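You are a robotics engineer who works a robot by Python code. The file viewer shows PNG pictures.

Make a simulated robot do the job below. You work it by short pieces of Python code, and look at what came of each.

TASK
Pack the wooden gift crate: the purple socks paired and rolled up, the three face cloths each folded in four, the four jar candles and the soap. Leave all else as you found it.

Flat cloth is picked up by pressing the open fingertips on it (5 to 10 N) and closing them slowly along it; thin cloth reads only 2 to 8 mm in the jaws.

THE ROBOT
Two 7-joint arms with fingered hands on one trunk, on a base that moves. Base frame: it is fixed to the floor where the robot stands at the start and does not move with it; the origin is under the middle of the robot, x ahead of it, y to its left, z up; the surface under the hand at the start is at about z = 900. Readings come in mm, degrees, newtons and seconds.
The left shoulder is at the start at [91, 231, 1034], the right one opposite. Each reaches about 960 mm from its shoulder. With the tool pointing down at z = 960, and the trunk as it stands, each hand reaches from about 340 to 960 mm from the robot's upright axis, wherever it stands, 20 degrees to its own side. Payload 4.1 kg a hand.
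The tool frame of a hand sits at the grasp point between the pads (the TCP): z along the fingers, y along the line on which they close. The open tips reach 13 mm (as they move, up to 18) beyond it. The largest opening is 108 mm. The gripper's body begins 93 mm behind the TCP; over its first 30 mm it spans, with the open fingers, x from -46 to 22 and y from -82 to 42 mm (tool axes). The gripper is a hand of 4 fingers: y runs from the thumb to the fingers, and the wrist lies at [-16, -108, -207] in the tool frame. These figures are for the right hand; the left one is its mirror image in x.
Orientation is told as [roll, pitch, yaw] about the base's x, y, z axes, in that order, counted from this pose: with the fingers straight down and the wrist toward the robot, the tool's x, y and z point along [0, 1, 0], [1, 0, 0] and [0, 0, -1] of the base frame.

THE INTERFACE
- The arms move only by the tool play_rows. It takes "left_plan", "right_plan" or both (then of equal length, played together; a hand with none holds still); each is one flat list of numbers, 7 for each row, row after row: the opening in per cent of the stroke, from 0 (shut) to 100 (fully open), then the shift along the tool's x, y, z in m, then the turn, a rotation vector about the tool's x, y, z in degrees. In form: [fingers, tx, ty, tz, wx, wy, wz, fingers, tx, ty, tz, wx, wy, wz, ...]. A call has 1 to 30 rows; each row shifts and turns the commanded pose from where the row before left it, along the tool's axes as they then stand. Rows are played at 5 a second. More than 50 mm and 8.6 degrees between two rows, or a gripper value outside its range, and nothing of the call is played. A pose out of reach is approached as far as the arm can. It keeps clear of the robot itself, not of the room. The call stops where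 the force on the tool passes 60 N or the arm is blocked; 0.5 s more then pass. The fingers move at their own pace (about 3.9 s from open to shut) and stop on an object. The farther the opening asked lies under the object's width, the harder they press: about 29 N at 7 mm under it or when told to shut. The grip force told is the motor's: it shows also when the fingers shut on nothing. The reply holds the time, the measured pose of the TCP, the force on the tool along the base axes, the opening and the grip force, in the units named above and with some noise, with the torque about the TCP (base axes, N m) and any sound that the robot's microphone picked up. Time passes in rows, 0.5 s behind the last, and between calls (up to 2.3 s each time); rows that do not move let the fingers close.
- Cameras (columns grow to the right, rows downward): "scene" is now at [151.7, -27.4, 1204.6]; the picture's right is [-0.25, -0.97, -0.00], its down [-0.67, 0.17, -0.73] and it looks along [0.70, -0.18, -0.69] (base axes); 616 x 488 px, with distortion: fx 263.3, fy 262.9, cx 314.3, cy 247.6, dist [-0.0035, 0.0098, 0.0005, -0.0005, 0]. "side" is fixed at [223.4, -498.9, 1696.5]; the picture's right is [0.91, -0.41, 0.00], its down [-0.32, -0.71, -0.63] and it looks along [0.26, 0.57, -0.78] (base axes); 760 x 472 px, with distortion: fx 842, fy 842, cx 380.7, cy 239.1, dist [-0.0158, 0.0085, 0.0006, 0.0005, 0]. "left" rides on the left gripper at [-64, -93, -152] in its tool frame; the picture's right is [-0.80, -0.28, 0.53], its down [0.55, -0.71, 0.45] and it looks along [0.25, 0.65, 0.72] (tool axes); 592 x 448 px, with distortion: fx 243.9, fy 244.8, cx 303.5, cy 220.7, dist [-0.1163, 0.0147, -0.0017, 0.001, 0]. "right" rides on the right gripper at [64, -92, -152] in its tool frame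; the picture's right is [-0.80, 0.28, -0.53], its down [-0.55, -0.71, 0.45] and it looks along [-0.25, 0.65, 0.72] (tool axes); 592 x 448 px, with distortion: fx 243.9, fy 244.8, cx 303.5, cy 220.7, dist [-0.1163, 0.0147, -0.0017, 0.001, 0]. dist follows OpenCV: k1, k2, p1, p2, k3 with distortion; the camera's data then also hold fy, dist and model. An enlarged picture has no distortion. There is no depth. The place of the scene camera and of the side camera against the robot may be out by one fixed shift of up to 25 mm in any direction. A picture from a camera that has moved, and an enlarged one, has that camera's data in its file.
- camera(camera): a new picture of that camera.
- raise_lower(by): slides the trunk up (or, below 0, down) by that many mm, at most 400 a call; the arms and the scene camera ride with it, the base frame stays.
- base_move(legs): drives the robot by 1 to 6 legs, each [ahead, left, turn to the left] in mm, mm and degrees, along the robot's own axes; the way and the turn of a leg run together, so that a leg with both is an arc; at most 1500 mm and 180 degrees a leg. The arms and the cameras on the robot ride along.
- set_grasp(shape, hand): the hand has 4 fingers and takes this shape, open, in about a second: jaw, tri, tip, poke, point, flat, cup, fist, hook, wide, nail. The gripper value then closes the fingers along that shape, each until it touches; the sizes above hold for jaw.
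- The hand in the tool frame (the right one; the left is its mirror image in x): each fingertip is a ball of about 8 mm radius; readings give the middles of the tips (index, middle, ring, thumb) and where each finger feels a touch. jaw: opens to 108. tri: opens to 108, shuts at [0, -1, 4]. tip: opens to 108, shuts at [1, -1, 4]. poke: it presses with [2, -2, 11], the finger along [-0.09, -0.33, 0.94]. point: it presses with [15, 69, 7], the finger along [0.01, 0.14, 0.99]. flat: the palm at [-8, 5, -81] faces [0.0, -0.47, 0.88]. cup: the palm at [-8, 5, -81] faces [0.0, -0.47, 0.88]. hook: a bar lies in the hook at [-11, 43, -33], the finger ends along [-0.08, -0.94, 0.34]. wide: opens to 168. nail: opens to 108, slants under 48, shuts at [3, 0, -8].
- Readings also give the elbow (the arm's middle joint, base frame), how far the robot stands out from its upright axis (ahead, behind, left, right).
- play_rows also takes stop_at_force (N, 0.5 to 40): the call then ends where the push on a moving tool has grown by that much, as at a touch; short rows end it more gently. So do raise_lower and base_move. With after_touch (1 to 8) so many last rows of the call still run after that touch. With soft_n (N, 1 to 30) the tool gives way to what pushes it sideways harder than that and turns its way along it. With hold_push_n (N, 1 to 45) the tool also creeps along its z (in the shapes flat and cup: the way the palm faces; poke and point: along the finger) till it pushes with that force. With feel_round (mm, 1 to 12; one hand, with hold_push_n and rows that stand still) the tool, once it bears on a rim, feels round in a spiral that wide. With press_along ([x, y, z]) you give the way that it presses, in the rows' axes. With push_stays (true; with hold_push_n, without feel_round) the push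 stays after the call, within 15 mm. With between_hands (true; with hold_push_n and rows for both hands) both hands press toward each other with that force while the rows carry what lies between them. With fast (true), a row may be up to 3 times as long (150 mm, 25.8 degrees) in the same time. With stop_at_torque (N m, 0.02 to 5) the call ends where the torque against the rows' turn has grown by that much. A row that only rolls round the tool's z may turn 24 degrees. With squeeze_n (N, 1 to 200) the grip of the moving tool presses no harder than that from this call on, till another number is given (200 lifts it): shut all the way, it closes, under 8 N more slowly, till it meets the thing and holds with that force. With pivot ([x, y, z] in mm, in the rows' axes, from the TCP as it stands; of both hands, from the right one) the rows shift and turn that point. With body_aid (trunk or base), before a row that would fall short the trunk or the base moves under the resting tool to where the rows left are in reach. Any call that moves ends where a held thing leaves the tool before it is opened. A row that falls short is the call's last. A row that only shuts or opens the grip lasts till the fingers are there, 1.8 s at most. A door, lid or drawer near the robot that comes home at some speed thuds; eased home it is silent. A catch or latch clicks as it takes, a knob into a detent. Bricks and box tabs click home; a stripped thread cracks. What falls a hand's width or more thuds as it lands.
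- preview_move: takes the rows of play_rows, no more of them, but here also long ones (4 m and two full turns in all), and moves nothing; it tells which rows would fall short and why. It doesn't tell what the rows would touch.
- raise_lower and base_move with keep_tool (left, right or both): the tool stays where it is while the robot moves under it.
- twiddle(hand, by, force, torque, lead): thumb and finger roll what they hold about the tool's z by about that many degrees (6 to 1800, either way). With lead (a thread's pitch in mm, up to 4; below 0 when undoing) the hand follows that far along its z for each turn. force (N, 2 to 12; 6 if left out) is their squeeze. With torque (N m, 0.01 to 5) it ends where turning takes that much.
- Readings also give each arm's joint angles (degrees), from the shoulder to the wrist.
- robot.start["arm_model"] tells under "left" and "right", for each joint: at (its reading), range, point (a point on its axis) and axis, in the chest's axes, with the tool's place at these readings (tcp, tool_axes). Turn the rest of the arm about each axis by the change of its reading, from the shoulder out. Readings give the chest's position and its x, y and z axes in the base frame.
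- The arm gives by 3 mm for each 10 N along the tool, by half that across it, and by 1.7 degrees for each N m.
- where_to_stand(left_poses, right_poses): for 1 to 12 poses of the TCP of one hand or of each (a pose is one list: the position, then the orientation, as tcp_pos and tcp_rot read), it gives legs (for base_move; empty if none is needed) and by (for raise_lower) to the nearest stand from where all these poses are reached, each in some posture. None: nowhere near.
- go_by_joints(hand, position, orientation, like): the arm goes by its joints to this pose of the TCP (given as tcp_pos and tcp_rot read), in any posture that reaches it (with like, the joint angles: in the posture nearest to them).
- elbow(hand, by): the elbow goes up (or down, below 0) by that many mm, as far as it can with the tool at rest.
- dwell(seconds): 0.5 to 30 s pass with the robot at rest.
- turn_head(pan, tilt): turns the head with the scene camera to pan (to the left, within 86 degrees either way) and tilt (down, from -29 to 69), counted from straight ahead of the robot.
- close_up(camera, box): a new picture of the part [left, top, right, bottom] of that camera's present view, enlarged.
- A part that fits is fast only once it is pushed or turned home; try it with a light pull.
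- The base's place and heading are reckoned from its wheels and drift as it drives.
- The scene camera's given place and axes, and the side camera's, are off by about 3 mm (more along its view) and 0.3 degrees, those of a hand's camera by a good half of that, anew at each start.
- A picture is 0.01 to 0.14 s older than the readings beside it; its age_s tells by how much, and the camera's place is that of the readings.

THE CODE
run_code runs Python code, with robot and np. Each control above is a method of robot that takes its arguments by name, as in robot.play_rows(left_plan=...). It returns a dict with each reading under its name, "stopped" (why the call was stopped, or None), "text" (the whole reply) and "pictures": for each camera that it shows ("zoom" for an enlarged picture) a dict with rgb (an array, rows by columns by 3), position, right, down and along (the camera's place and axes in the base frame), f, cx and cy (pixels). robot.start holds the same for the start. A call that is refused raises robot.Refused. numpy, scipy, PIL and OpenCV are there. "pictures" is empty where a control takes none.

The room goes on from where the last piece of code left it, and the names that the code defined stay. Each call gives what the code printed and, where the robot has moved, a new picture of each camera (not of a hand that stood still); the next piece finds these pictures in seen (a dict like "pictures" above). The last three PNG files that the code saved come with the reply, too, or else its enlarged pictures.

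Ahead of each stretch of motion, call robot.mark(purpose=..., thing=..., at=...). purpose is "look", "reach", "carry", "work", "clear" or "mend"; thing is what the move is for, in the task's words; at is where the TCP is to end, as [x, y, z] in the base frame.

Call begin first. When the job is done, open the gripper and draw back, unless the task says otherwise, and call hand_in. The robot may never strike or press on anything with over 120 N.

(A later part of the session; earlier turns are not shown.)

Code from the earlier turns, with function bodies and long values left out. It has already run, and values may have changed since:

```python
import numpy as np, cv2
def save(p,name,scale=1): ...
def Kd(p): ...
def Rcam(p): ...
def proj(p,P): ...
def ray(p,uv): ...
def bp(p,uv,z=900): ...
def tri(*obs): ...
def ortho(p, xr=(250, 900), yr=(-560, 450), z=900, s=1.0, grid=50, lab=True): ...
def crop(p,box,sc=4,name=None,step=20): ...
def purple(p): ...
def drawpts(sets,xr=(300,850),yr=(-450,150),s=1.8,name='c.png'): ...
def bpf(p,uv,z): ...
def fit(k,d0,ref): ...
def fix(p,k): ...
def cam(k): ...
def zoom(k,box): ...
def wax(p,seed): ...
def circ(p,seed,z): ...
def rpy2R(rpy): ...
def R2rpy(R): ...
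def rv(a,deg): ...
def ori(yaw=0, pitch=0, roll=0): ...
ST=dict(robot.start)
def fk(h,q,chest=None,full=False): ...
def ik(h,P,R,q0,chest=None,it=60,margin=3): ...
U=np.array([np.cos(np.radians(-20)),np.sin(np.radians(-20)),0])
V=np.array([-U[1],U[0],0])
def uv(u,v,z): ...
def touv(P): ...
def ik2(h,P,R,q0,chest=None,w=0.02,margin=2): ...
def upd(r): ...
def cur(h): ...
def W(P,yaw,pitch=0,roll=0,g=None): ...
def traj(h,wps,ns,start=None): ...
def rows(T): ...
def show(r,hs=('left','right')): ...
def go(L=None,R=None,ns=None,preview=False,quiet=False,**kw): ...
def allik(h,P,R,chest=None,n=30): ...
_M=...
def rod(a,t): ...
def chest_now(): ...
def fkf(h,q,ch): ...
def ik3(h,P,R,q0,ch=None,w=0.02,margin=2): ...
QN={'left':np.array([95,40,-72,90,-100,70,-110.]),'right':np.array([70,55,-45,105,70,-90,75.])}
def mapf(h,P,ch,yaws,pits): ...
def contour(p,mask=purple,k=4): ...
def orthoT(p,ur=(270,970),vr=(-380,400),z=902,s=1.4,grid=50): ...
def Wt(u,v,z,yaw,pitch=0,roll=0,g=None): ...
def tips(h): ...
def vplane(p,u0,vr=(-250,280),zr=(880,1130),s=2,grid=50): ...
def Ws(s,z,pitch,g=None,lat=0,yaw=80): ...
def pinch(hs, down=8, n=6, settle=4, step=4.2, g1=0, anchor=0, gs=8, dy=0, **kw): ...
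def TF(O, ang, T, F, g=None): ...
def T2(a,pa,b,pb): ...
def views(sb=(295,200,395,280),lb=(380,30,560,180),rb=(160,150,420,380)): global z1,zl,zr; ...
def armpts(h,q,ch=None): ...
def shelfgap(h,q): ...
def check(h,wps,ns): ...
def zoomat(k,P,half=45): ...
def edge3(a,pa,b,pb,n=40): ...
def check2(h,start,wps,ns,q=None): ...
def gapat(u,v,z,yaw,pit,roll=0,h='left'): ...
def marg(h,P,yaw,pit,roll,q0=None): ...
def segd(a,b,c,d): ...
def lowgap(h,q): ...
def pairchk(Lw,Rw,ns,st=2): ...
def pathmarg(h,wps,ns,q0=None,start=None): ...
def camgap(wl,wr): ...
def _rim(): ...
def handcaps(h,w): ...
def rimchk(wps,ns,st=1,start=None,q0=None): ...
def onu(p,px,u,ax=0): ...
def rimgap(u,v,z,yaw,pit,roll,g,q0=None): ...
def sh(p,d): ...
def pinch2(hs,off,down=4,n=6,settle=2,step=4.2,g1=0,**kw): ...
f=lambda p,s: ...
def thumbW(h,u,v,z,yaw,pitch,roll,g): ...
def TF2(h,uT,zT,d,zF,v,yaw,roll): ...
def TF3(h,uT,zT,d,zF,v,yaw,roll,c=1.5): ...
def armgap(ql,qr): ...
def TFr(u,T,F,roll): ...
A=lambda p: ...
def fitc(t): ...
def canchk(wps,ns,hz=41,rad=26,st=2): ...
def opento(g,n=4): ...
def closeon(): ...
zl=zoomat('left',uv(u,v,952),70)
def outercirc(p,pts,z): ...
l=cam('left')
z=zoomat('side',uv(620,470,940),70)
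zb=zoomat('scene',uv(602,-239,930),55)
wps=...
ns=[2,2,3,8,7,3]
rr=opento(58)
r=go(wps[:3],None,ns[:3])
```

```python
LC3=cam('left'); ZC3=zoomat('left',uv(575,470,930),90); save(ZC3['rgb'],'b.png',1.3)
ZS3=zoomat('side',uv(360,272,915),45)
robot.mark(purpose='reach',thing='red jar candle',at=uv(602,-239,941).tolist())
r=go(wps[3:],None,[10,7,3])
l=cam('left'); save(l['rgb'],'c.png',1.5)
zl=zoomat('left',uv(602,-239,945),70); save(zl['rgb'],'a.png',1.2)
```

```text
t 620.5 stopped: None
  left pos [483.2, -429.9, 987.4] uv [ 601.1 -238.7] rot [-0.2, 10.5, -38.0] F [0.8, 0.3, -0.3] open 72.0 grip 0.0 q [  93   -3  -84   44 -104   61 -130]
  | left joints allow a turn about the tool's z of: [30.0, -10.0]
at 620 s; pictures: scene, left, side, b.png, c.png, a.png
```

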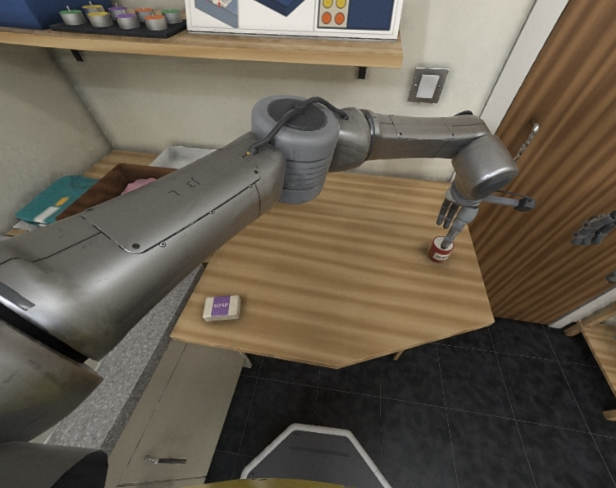

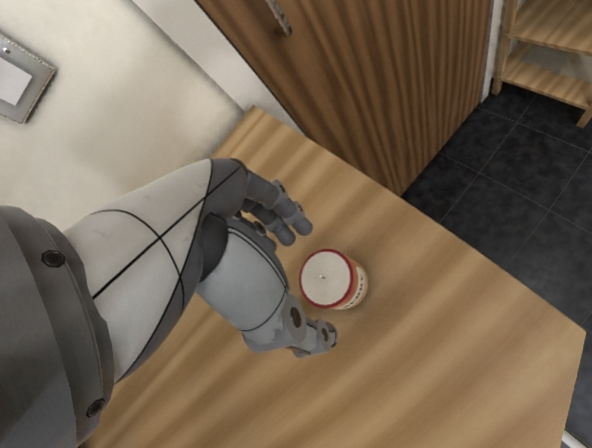

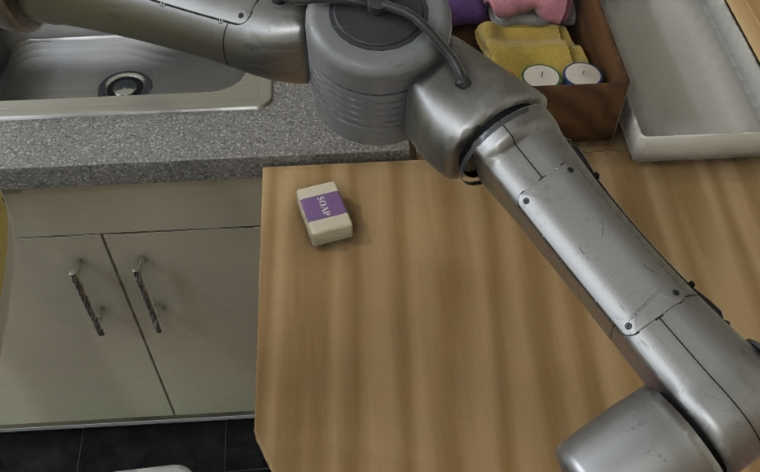

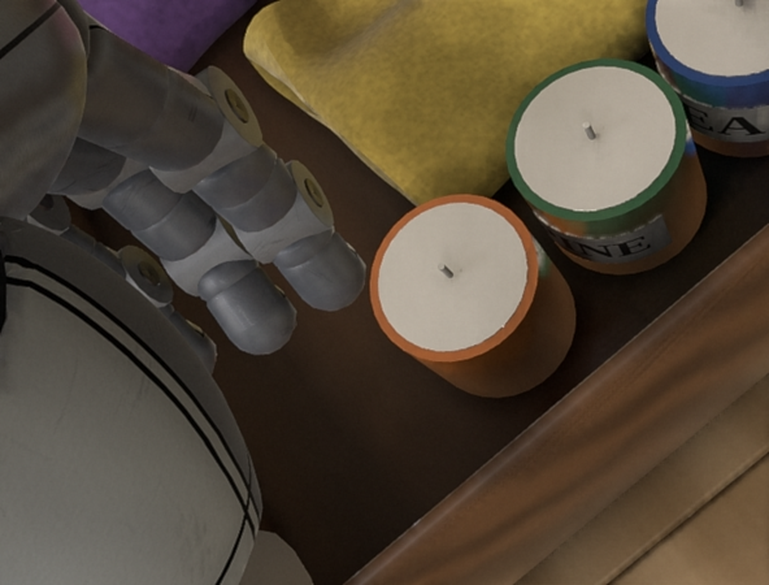

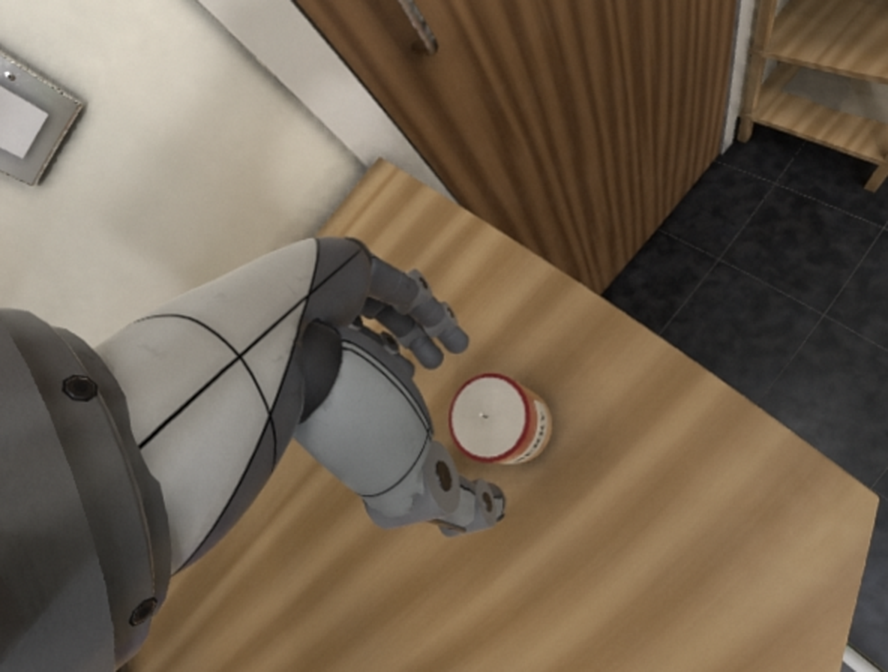

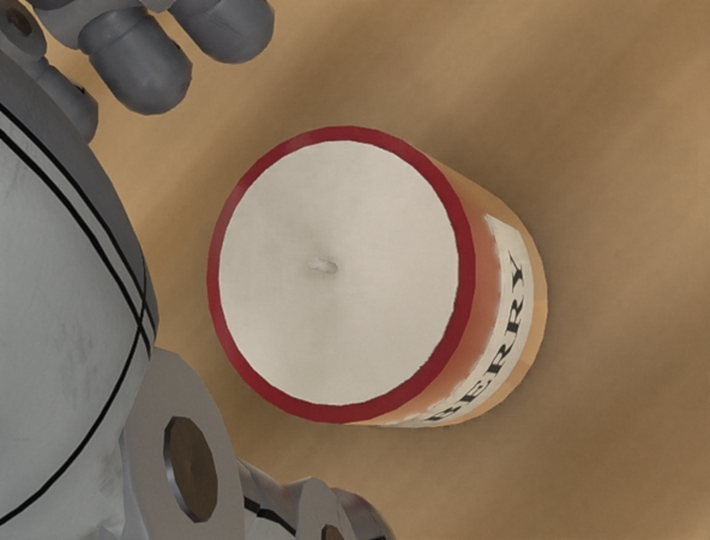

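```python
def circfit(P):
    A=np.c_[2*P[:,0],2*P[:,1],np.ones(len(P))]; b=(P[:,:2]**2).sum(1); s_=np.linalg.lstsq(A,b,rcond=None)[0]
    return s_[:2].round(1),round(float(np.sqrt(s_[2]+s_[0]**2+s_[1]**2)),1)
im=zl['rgb'].astype(int)
import cv2
m=((im[...,0]>1.8*im[...,1])&(im[...,0]>90)&(im[...,2]>0.8*im[...,1])).astype(np.uint8)
cs,_=cv2.findContours(m,cv2.RETR_EXTERNAL,cv2.CHAIN_APPROX_NONE); c=max(cs,key=len)[:,0].astype(float)
hull=cv2.convexHull(c.astype(np.float32))[:,0]
print(len(hull))
for zt in (945,948,951,954,957):
    P=np.array([touv(p) for p in bp(zl,hull,zt)]); print(zt,circfit(P))
P=np.array([touv(p) for p in bp(zl,f([[548,300],[540,345],[520,390],[535,240],[490,414]],1.2),900)]); print(P,circfit(P))
# scene triangulation
print(T2(zl,f([342,274],1.2),zb,f([399,258],1.2)))
for zt in (950,953,956):
    P=np.array([touv(p) for p in bp(ZC3,f([[371,283],[460,195],[538,270],[450,361],[398,221],[515,215],[515,333],[390,338]],1.3),zt)]); print('orange',zt,circfit(P))
    P=np.array([touv(p) for p in bp(ZC3,f([[508,150],[600,59],[687,130],[590,220],[535,87],[663,80],[660,195],[530,198]],1.3),zt)]); print('green',zt,circfit(P))
```

```text
70
945 (array([ 603.7, -236. ]), 27.0)
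948 (array([ 602.5, -236.7]), 26.6)
951 (array([ 601.3, -237.3]), 26.2)
954 (array([ 600.1, -237.9]), 25.8)
957 (array([ 598.9, -238.5]), 25.4)
[[ 582.1 -254.8  900. ]
 [ 577.4 -247.   900. ]
 [ 574.5 -237.5  900. ]
 [ 592.2 -262.   900. ]
 [ 575.6 -229.6  900. ]] (array([ 603.2, -235.7]), 28.4)
([598.5, -238.0, 955.6], [0.9, 0.9])
orange 950 (array([596.2, 447.1]), 26.6)
green 950 (array([655.5, 449.5]), 26.5)
orange 953 (array([596.3, 445.6]), 26.4)
green 953 (array([654.9, 448. ]), 26.2)
orange 956 (array([596.4, 444.1]), 26.1)
green 956 (array([654.4, 446.5]), 25.9)
at 620 s; pictures: none, as the robot has not moved
```

```python
r=go([Wt(601.6,-237.3,940.5,-38,-10,0,68)],None,[4])
if not r['stopped']:
    rr=closeon()
l=cam('left'); save(l['rgb'],'c.png',1.5)
zl=zoomat('left',uv(602,-239,945),70); save(zl['rgb'],'a.png',1.2)
```

```text
t 622.5 stopped: None
  left pos [484.1, -428.3, 941.6] uv [ 601.4 -236.9] rot [-0.1, 9.7, -38.0] F [0.8, 0.1, -0.3] open 72.0 grip 0.1 q [  90   -5  -87   42 -106   57 -129]
  | left joints allow a turn about the tool's z of: [20.0, -10.0]
t 625.2 stopped: None
  left pos [484.2, -428.2, 942.4] uv [ 601.5 -236.8] rot [-0.2, 9.7, -38.0] F [0.0, 0.7, 1.3] open 45.5 grip 17.4 q [  90   -5  -87   42 -106   57 -129]
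  | left_mean force: [0.66, 0.3, 0.2] | left_touch: [[-8.4, 27.7, 5.2], [7.2, 26.4, 5.1], -, [1.3, -23.2, 2.3]] | right_mean force: [-1.02, 2.18, -2.29] | left joints allow a turn about the tool's z of: [20.0, -10.0]
at 625 s; pictures: scene, left, side, c.png, a.png
```

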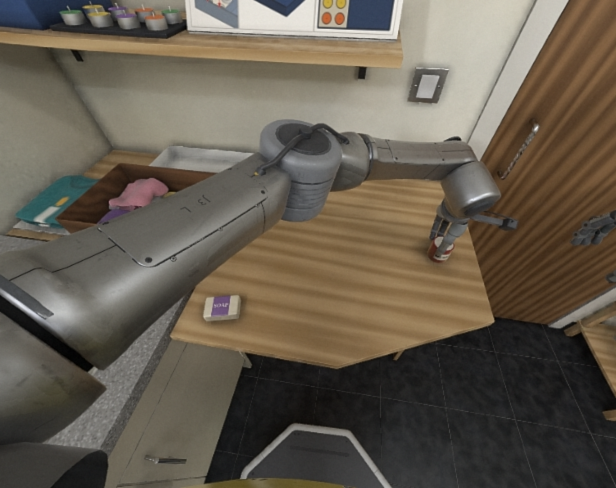

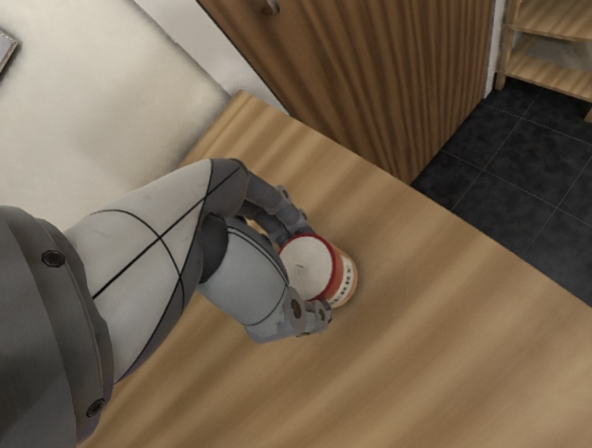

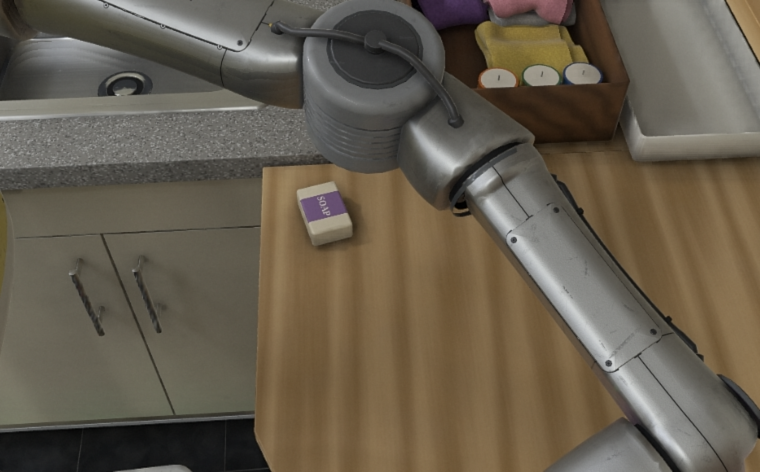

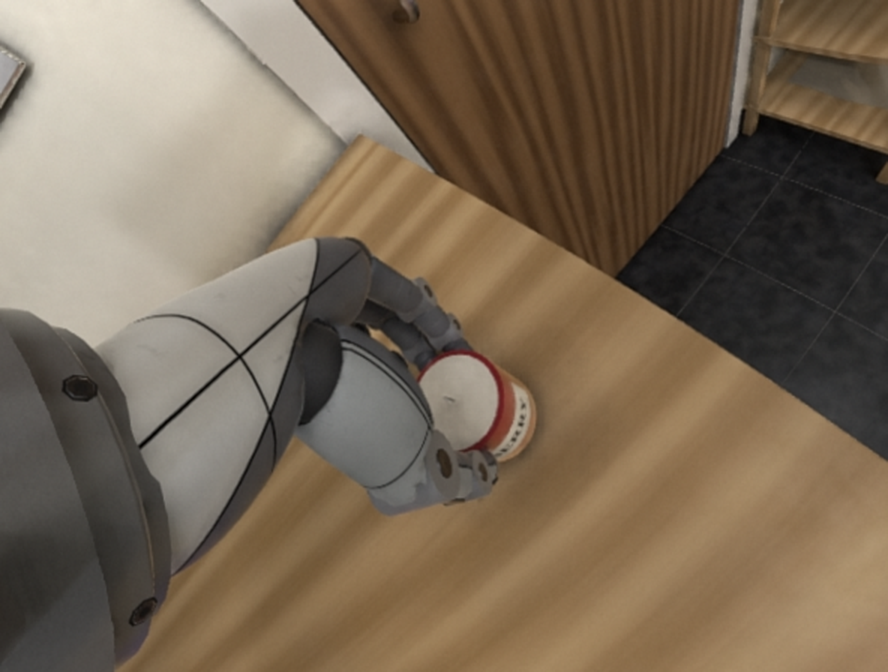

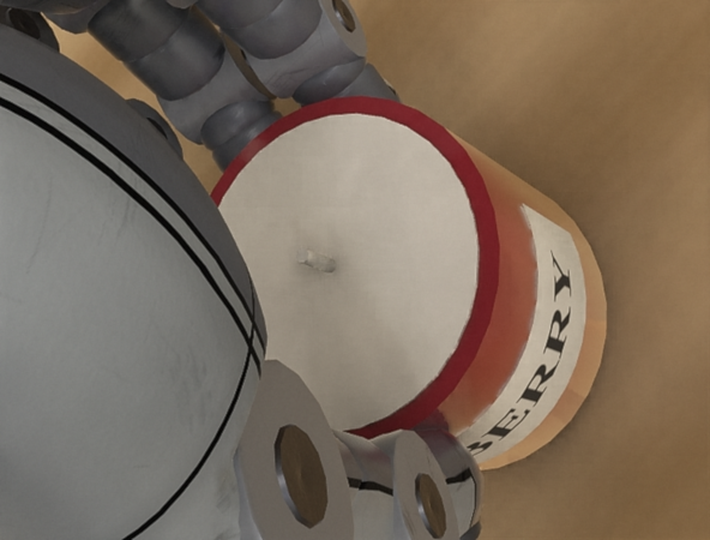

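```python
wps=[Wt(600,-232,985,-37,-10,0),Wt(572,60,1055,14,-10,0),Wt(548,385,1068,66,-10,0),Wt(541,448,1038,70,-10,0),Wt(539,449,990,70,-10,0),Wt(539,449,961,70,-10,0)]
ns=[3,8,9,3,3,3]
go(wps,None,ns,preview=True)
check('left',wps,ns); rimchk(wps,ns); canchk(wps,ns,hz=43,st=1); print(pathmarg('left',wps,ns))
for u_,v_,y_ in ((540,448,70),(540,452,70),(540,452,62),(541,452,78),(542,456,70)):
    print(u_,v_,y_,rimgap(u_,v_,946,y_,-10,0,58),rimgap(u_,v_,946,y_,-10,0,44))
```

```text
left max step 48.4 max turn 8.3
every row is in reach
left fingertips at the last pose, as now bent (base frame): [[681.0, 262.0, 952.0], [663.0, 269.0, 953.0], [646.0, 271.0, 958.0], [650.0, 210.0, 965.0]]
left shelf/wall gap [122, 107, 93, 66, 53, 58, 59, 56, 52, 51, 54, 62, 66, 78, 90, 93]
rim gap [333, 336, 340, 345, 344, 340, 336, 333, 333, 334, 305, 265, 229, 194, 160, 130, 99, 73, 55, 48, 54, 53, 42, 30, 18, 11, 8, 5, 1, 1]
load-rim gap [592, 592, 590, 588, 577, 553, 518, 475, 429, 381, 336, 296, 259, 220, 181, 142, 104, 69, 38, 24, 25, 20, 29, 26, 25, 25, 24, 24, 24, 24]
(18, 39, [83.0, 70.0, -104.0, 89.0, -103.0, 76.0, -53.0])
540 448 70 (35, -5, 102) (35, -1, 102)
540 452 70 (35, -1, 102) (35, 2, 102)
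540 452 62 (37, 0, 107) (37, 3, 107)
541 452 78 (33, -3, 97) (33, -2, 97)
542 456 70 (35, 2, 101) (35, 4, 101)
at 625 s; pictures: scene, side
```

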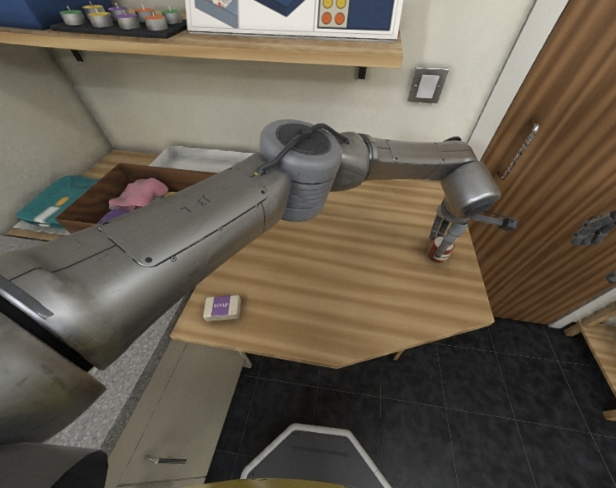

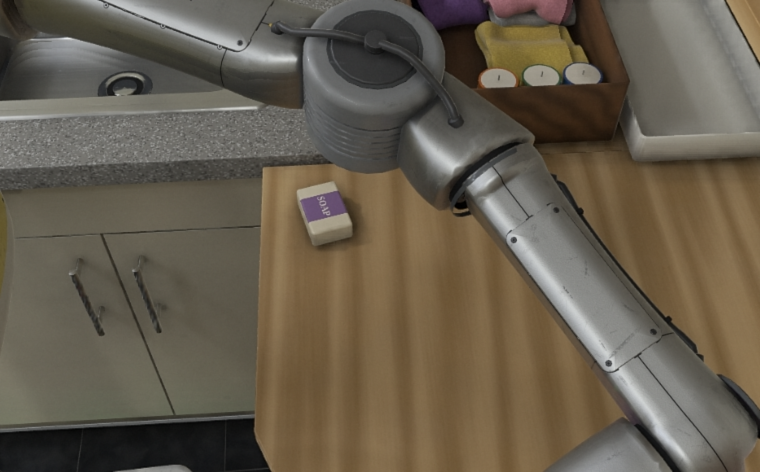

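```python
wps=[Wt(600,-232,985,-37,-10,0),Wt(572,60,1055,13,-10,0),Wt(548,385,1068,63,-10,0),Wt(541,448,1040,66,-10,0),Wt(539,450,992,66,-10,0),Wt(538.5,449.5,962,66,-10,0)]
ns=[3,8,9,3,3,3]
robot.mark(purpose='carry',thing='red jar candle',at=uv(540,448,946).tolist())
r=go(wps,None,ns)
l=cam('left'); save(l['rgb'],'c.png',1.5)
z=zoomat('side',uv(560,470,940),70); save(z['rgb'],'a.png',1.2)
zc=zoomat('scene',uv(540,450,980),45); save(zc['rgb'],'b.png',1.2)
```

```text
t 632.3 stopped: None
  left pos [661.5, 237.6, 964.4] uv [540.3 449.5] rot [0.0, 9.6, 66.0] F [0.2, 1.0, -1.1] open 45.4 grip 18.3 q [  81   71  -99   91 -106   77  -56]
  | left_touch: [[-7.3, 27.8, 5.1], [7.8, 27.4, 5.3], -, [0.5, -24.0, 2.4]] | left joints allow a turn about the tool's z of: [70.0, -260.0]
at 632 s; pictures: scene, left, side, c.png, a.png, b.png
```

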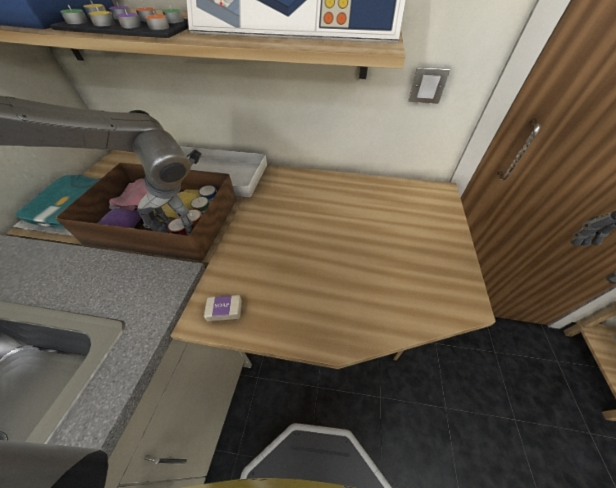

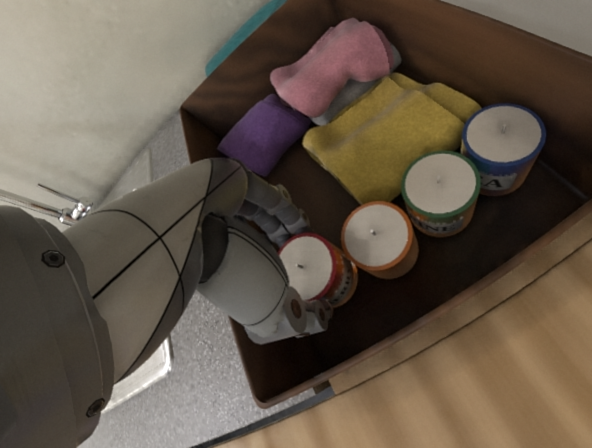

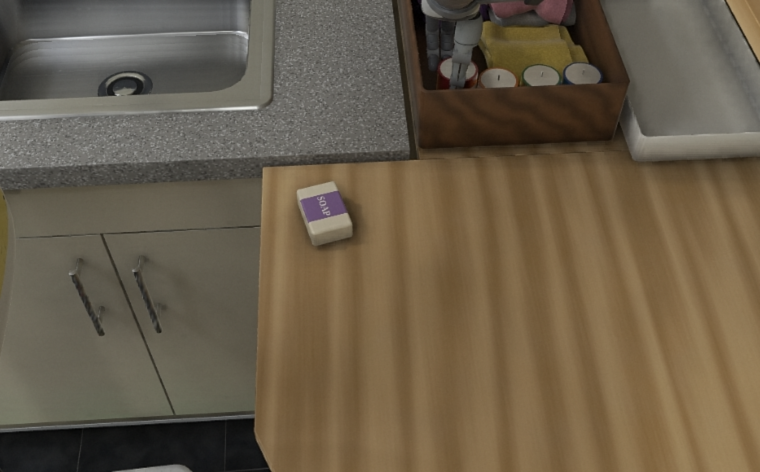

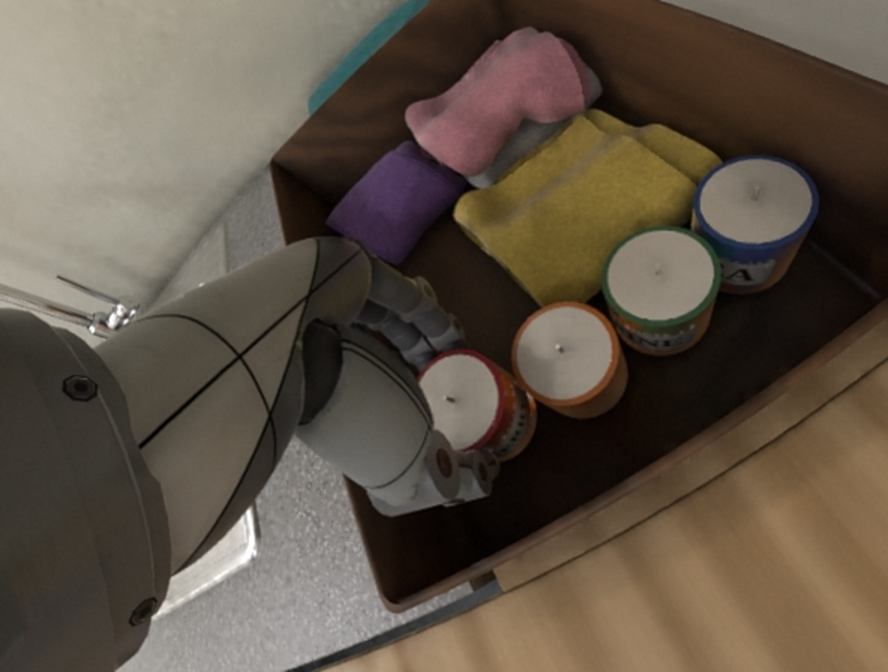

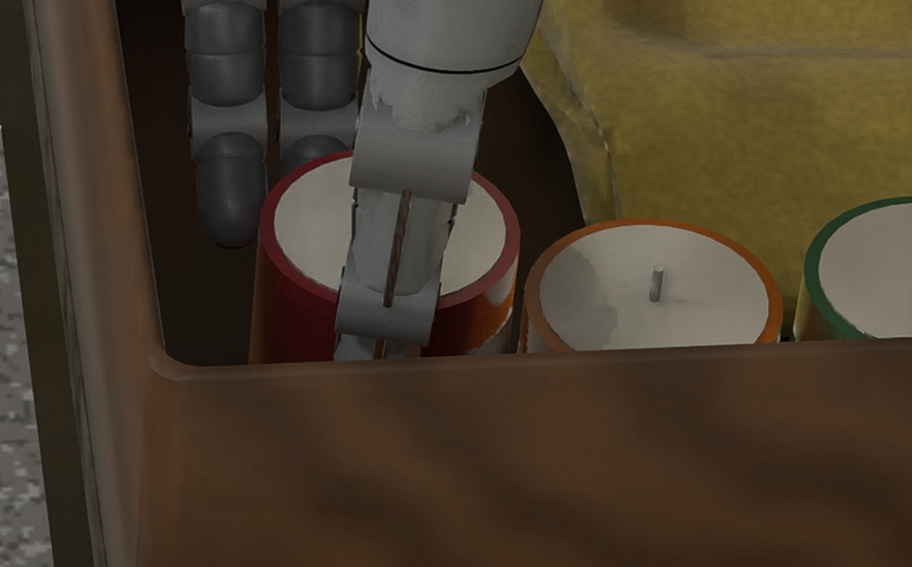

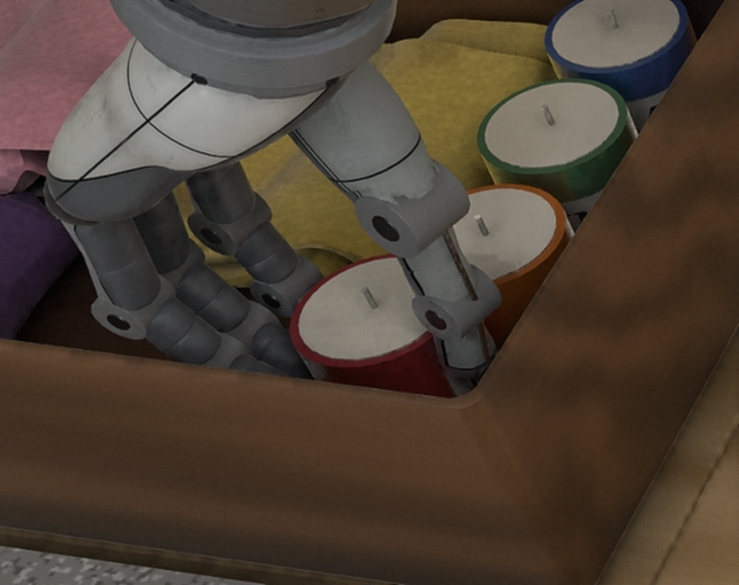

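```python
r=go([Wt(538.8,446.5,940.5,66,-10,0)],None,[6],stop_at_force=6)
l=cam('left'); save(l['rgb'],'c.png',1.5)
z=zoomat('side',uv(560,470,940),70); save(z['rgb'],'a.png',1.2)
ZS=zoomat('side',uv(360,272,915),48); save(ZS['rgb'],'b.png',1.3)
ZC=zoomat('scene',uv(360,272,915),32); save(ZC['rgb'],'d.png',1.3)
```

```text
t 634.0 stopped: stopped in row 6 (left hand): the force on the tool changed by as much as was asked; the commanded pose now lies on the row's line, as far along as the tool got
  left pos [659.7, 235.5, 946.7] uv [539.4 446.9] rot [0.0, 10.0, 66.0] F [0.7, -0.6, -1.1] open 45.4 grip 18.0 q [  79   70  -99   90 -107   76  -55]
  | left_touch: [[-7.7, 27.4, 5.1], [7.5, 27.0, 5.1], -, [1.6, -23.2, 1.9]] | left joints allow a turn about the tool's z of: [70.0, -270.0] | stopped in row 6 (left hand): the force on the tool changed by as much as was asked; the commanded pose now lies on the row's line, as far along as the tool got
at 634 s; pictures: scene, left, side, a.png, b.png, d.png
```

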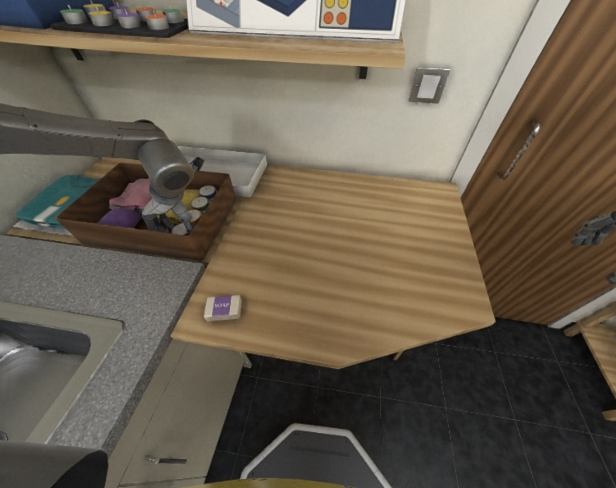

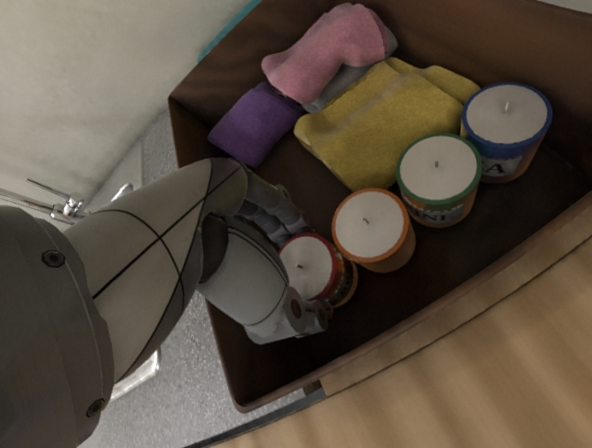

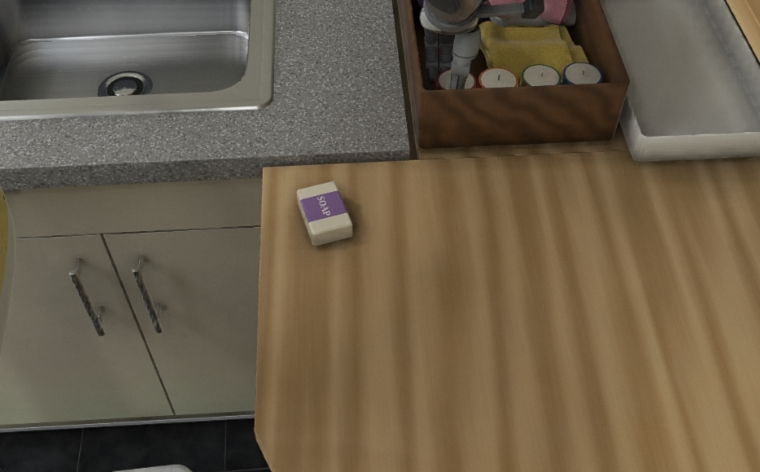

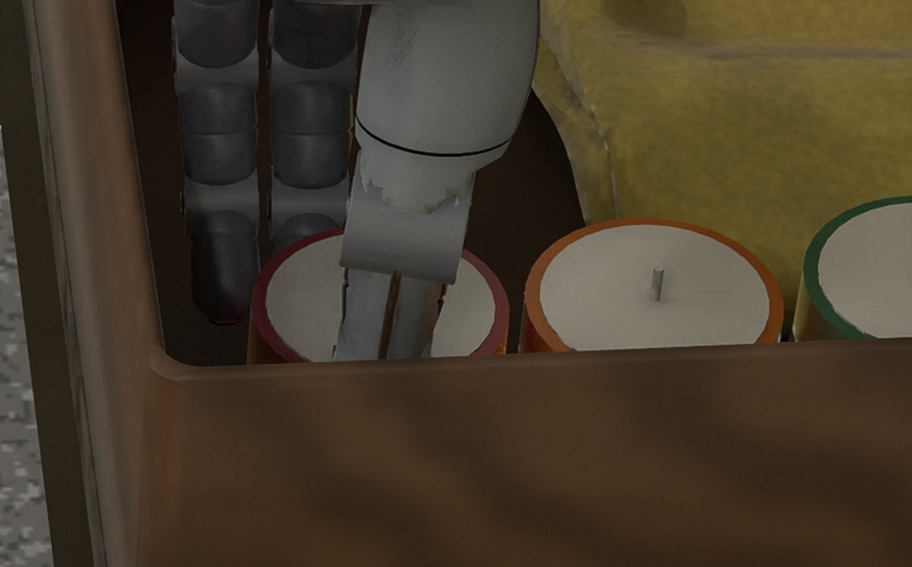

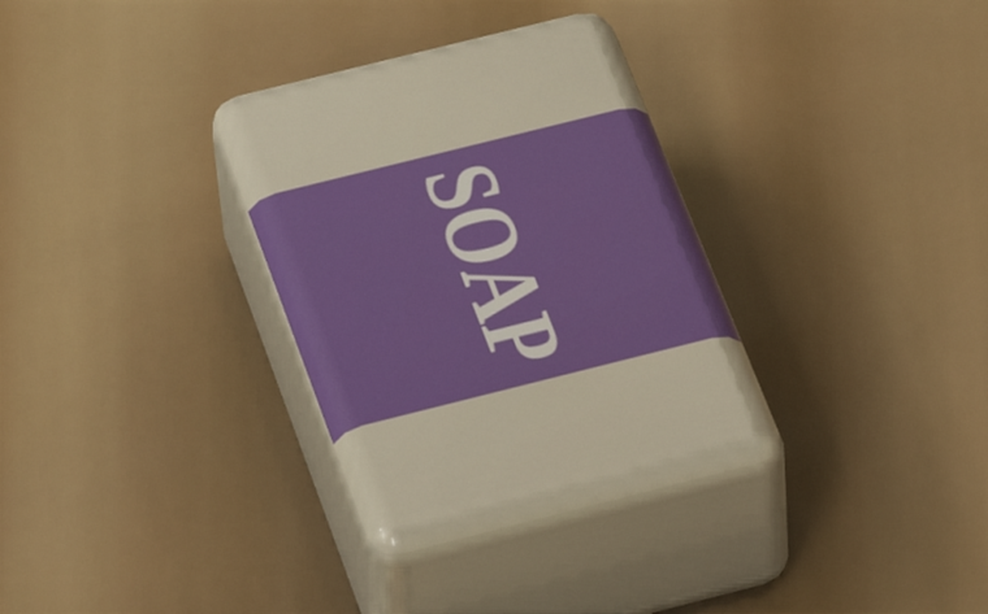

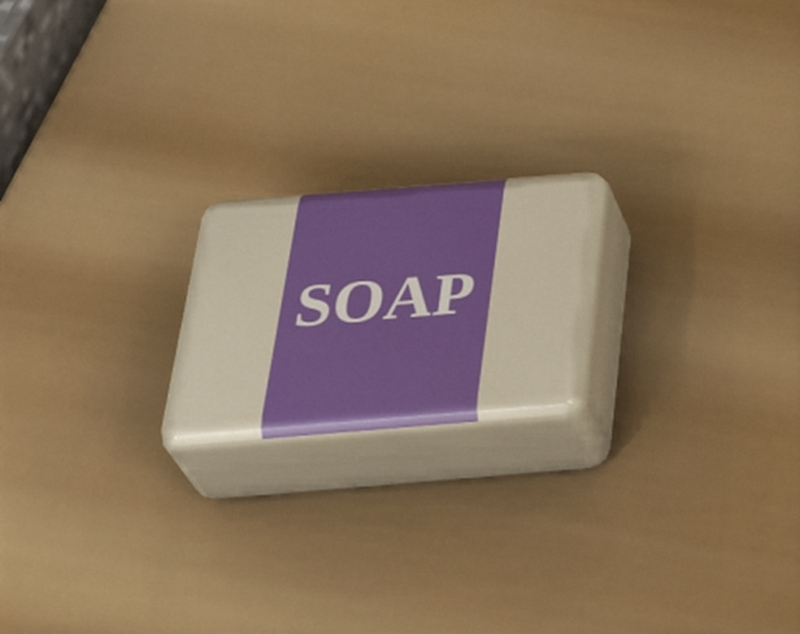

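```python
A=[[249,210],[645,112],[738,339],[333,443]]; B=[[262,438],[301,196],[507,179],[478,421]]
for a,b in zip(A,B): print(T2(ZS,f(a,1.3),ZC,f(b,1.3)))
for nm,p,pts in (('side',ZS,A),('scene',ZC,B)):
    P=np.array([touv(x) for x in bp(p,f(pts,1.3),921)]); print(nm,P[:,:2].tolist(),P.mean(0))
    d=(P[0]-P[3]+P[1]-P[2]); print('heading',np.degrees(np.arctan2(d[1],d[0])),'w',np.linalg.norm(P[1]-P[0]),np.linalg.norm(P[2]-P[3]))
P=np.array([touv(x) for x in bp(ZC,f([[162,436],[204,207],[606,174],[578,410]],1.3),920)]); print(P,P.mean(0))
o=orthoT(l,(470,640),(420,680),915,3,20)
save(o if not isinstance(o,dict) else o['rgb'],'a.png',1)
for pit,rol in ((-10,0),(-10,4),(-10,-4),(-5,0),(0,0),(-15,0),(-20,0),(-15,4)):
    print(pit,rol,'pick',gapat(360,272,914,-6,pit,rol),'place',[rimgap(546,548,918,y_,pit,rol,60) for y_ in (50,60,70)])
```

```text
([331.6, 285.9, 920.3], [0.1, 0.1])
([378.7, 298.0, 920.3], [0.2, 0.2])
([387.8, 260.8, 921.3], [0.1, 0.1])
([340.6, 248.9, 920.7], [0.0, 0.0])
side [[331.6, 285.1], [378.6, 297.1], [387.7, 260.9], [340.7, 248.7]] [359.7 272.9 921. ]
heading 104.07337617790135 w 48.507731342539614 48.55759466859947
scene [[331.3, 285.5], [378.6, 297.8], [388.0, 261.0], [340.5, 248.7]] [359.6 273.2 921. ]
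heading 104.18268603597399 w 48.873100986125294 49.06668931158898
[[329.3 303.9 920. ]
 [374.  315.4 920. ]
 [392.5 243.3 920. ]
 [345.7 232.2 920. ]] [360.4 273.7 920. ]
-10 0 pick (300, 8) place [(51, 11, 139), (47, 16, 131), (43, 7, 125)]
-10 4 pick (296, 8) place [(48, 16, 129), (44, 22, 122), (40, 13, 117)]
-10 -4 pick (305, 7) place [(50, 5, 149), (49, 10, 141), (45, 1, 134)]
-5 0 pick (321, 4) place [(45, 8, 140), (44, 15, 132), (39, 8, 123)]
0 0 pick (342, 2) place [(38, 5, 145), (40, 14, 134), (36, 8, 124)]
-15 0 pick (281, 11) place [(53, 13, 139), (49, 17, 134), (45, 8, 129)]
-20 0 pick (263, 15) place [(54, 15, 142), (51, 19, 138), (48, 8, 135)]
-15 4 pick (277, 12) place [(50, 18, 129), (46, 23, 124), (43, 14, 120)]
at 634 s; pictures: a.png
```

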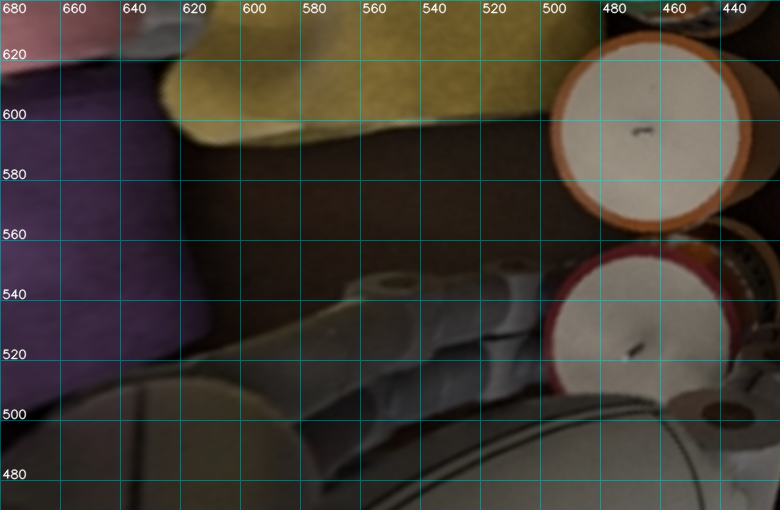

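```python
print(_M['left'][5].tolist(), ST.get('chest'), [k for k in ST if 'chest' in k or 'trunk' in k])
for yaw in (-6,0,10,84):
    for pit in (0,-3,-5):
        q,ep,er=ik3('left',uv(360,273,914),ori(yaw,pit,0),np.array(QN['left'],float))
        print(yaw,pit,gapat(360,273,914,yaw,pit,0),q.round(),round(ep,1),round(er,1))
wps=[Wt(540,449,975,66,-10,0,58),Wt(538,445,1012,64,-10,0,58),Wt(505,385,1056,48,-9,0,62),Wt(395,290,1020,4,-5,0,70),Wt(362,274,965,-6,-3,0,72),Wt(360,273,915,-6,-2,0,72)]
ns=[2,2,3,7,3,3]
go(wps,None,ns,preview=True); print(pathmarg('left',wps,ns)); rimchk(wps,ns)
wps[-1]=Wt(360,273,915,-6,0,0,72); go(wps,None,ns,preview=True)
```

```text
[[-66.0, 170.0], [-23.0, 147.0], [-147.0, 147.0], [2.0, 144.0], [-164.0, 164.0], [-115.0, 115.0], [-172.0, 172.0]] None ['trunk travel left (down, up)', 'chest position', 'chest axes']
-6 0 (342, 2) [  41.   70.  -66.  142. -155.   86.  -85.] 0.2 0.1
-6 -3 (329, 3) [  52.   71.  -78.  140. -151.   82.  -80.] 0.0 0.0
-6 -5 (321, 4) [  54.   71.  -78.  139. -148.   80.  -80.] 0.0 0.0
0 0 (340, 2) [  57.   68.  -85.  142. -154.   89.  -69.] 0.0 0.0
0 -3 (328, 3) [  57.   69.  -83.  140. -150.   86.  -71.] 0.0 0.0
0 -5 (319, 5) [  57.   69.  -82.  139. -147.   84.  -73.] 0.0 0.0
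10 0 (318, 4) [  66.   63.  -94.  140. -149.   94.  -53.] 0.0 0.0
10 -3 (323, 5) [  64.   65.  -90.  139. -146.   91.  -58.] 0.0 0.0
10 -5 (315, 6) [  63.   66.  -88.  138. -144.   89.  -60.] 0.0 0.0
84 0 (233, 23) [  83.   47. -110.  115. -100.   91.    8.] 0.0 0.0
84 -3 (240, 24) [  81.   50. -107.  117. -102.   91.    7.] 0.0 0.0
84 -5 (244, 24) [  80.   52. -105.  118. -103.   90.    6.] 0.0 0.0
left max step 32.7 max turn 7.0
every row is in reach
left fingertips at the last pose, as now bent (base frame): [[463.0, 122.0, 908.0], [464.0, 140.0, 909.0], [461.0, 158.0, 913.0], [403.0, 139.0, 912.0]]
(-99, 3, [85.0, 62.0, -118.0, 141.0, -154.0, 76.0, -52.0])
rim gap [0, 2, 9, 12, 15, 21, 33, 39, 37, 31, 32, 39, 47, 58, 68, 77, 81, 85, 87, 92, 96]
left max step 32.7 max turn 7.0
every row is in reach
left fingertips at the last pose, as now bent (base frame): [[463.0, 122.0, 909.0], [464.0, 140.0, 910.0], [461.0, 158.0, 914.0], [403.0, 139.0, 911.0]]
at 634 s; pictures: scene, side
```

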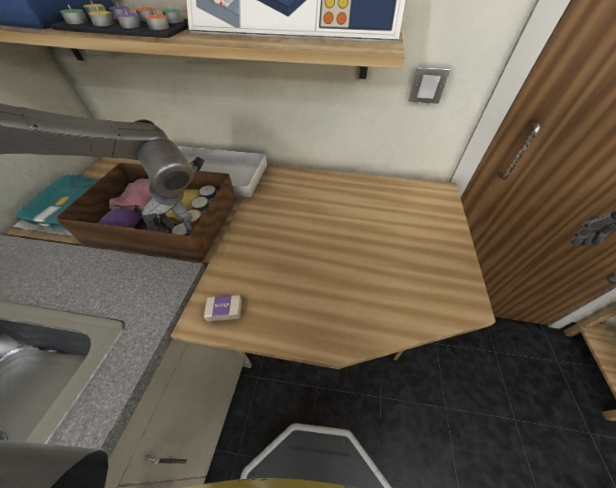

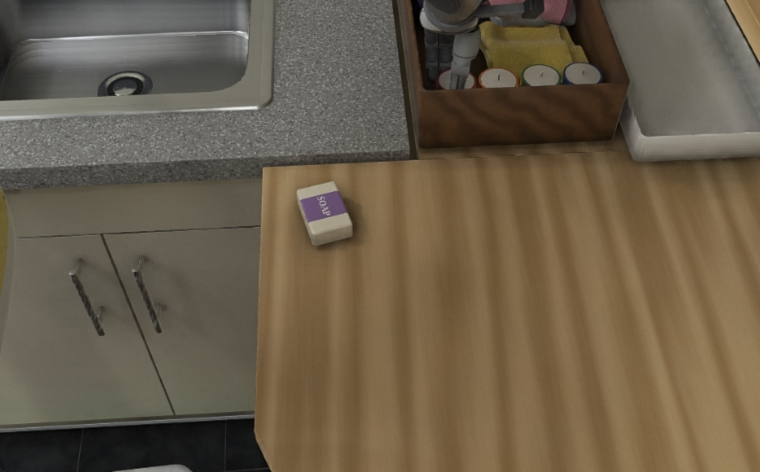

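```python
Rr=ori(84,0,0); xs=np.array([Rr[:,0]@U,Rr[:,0]@V]); print(xs)
SP=np.array([359.9,273.4])-8*xs; print(SP)
wps=[Wt(540,449,975,66,-10,0,58),Wt(538,445,1014,67,-9,0,60),Wt(500,385,1050,72,-6,0,72),Wt(405,305,1015,81,-2,0,86),Wt(SP[0]+1,SP[1]+1,955,84,0,0,90),Wt(SP[0],SP[1],916.5,84,0,0,90)]
ns=[2,2,3,5,3,3]
go(wps,None,ns,preview=True); print(pathmarg('left',wps,ns)); rimchk(wps,ns); check('left',wps,ns)
for u_ in (548,552,556): print(u_,rimgap(u_,546,919,70,0,0,80))
```

```text
[-1.  -0.2]
[367.7 275.3]
left max step 31.5 max turn 2.2
every row is in reach
left fingertips at the last pose, as now bent (base frame): [[452.0, 166.0, 911.0], [434.0, 166.0, 912.0], [415.0, 163.0, 916.0], [434.0, 105.0, 913.0]]
(20, 27, [87.0, 47.0, -114.0, 114.0, -98.0, 88.0, 7.0])
rim gap [0, 2, 9, 12, 13, 17, 27, 34, 28, 30, 41, 58, 76, 95, 110, 116, 118, 121, 122]
left shelf/wall gap [104, 87, 73, 78, 99, 129, 162, 202, 224, 228, 227]
548 (36, 10, 122)
552 (36, 14, 120)
556 (36, 18, 118)
at 634 s; pictures: scene, side
```

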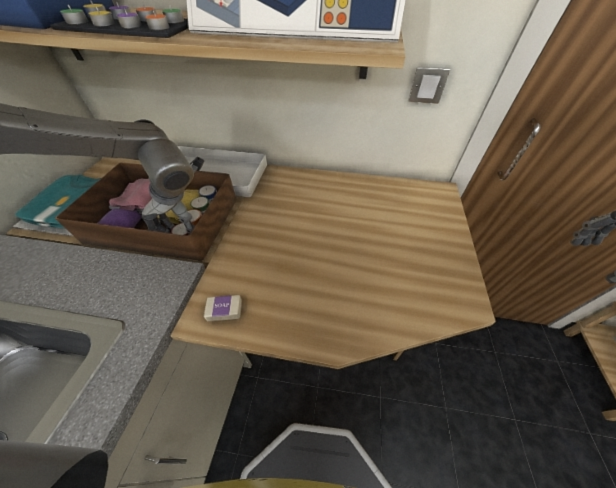

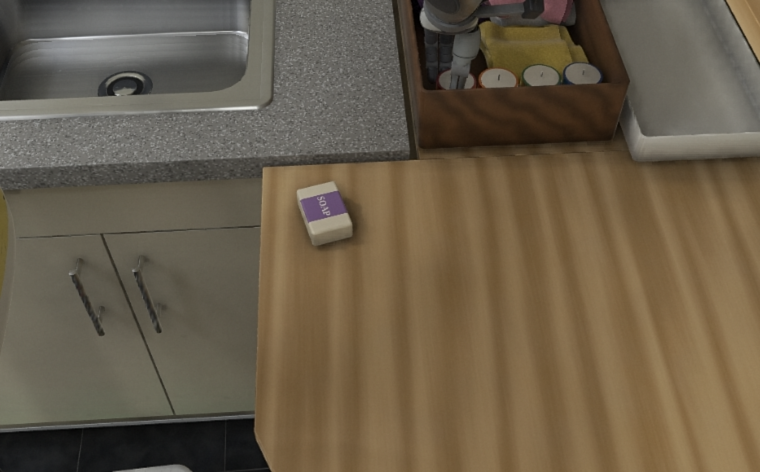

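```python
robot.mark(purpose='clear',thing='red jar candle',at=uv(538,445,1014).tolist())
rr=opento(58); show(rr,('left',))
r=go([Wt(540,448.5,978,66,-10,0,58),Wt(538,445,1016,67,-9,0,60)],None,[2,2])
if not r['stopped']:
    robot.mark(purpose='reach',thing='soap',at=uv(SP[0],SP[1],916.5).tolist())
    r=go(wps[2:],None,[3,5,3,4])
l=cam('left'); save(l['rgb'],'c.png',1.5)
ZS2=zoomat('side',uv(360,272,915),70); save(ZS2['rgb'],'a.png',1.2)
ZC2=zoomat('scene',uv(360,272,915),45); save(ZC2['rgb'],'b.png',1.2)
```

```text
t 635.8 stopped: None
  left pos [659.5, 235.7, 946.9] uv [539.1 447. ] rot [0.0, 10.1, 66.0] F [1.1, -0.5, -0.9] open 61.7 grip 0.0 q [  79   70  -99   90 -107   76  -55]
  | left_mean force: [0.91, -0.53, -0.98] | right_mean force: [0.41, 2.07, -1.94] | left joints allow a turn about the tool's z of: [70.0, -270.0]
t 637.2 stopped: None
  left pos [658.0, 233.8, 1015.6] uv [538.4 444.7] rot [0.1, 9.2, 66.8] F [-0.1, 0.5, -1.6] open 63.7 grip 0.1 q [  84   74  -97   94 -104   83  -56]
  | left joints allow a turn about the tool's z of: [80.0, -260.0]
t 640.4 stopped: None
  left pos [439.7, 132.7, 915.3] uv [367.8 275.1] rot [-0.1, 0.0, 83.8] F [0.1, -0.8, 1.1] open 97.7 grip 0.0 q [  77   50 -102  115 -103   98    5]
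  | left joints allow a turn about the tool's z of: [100.0, -190.0]
at 640 s; pictures: scene, left, side, c.png, a.png, b.png
```

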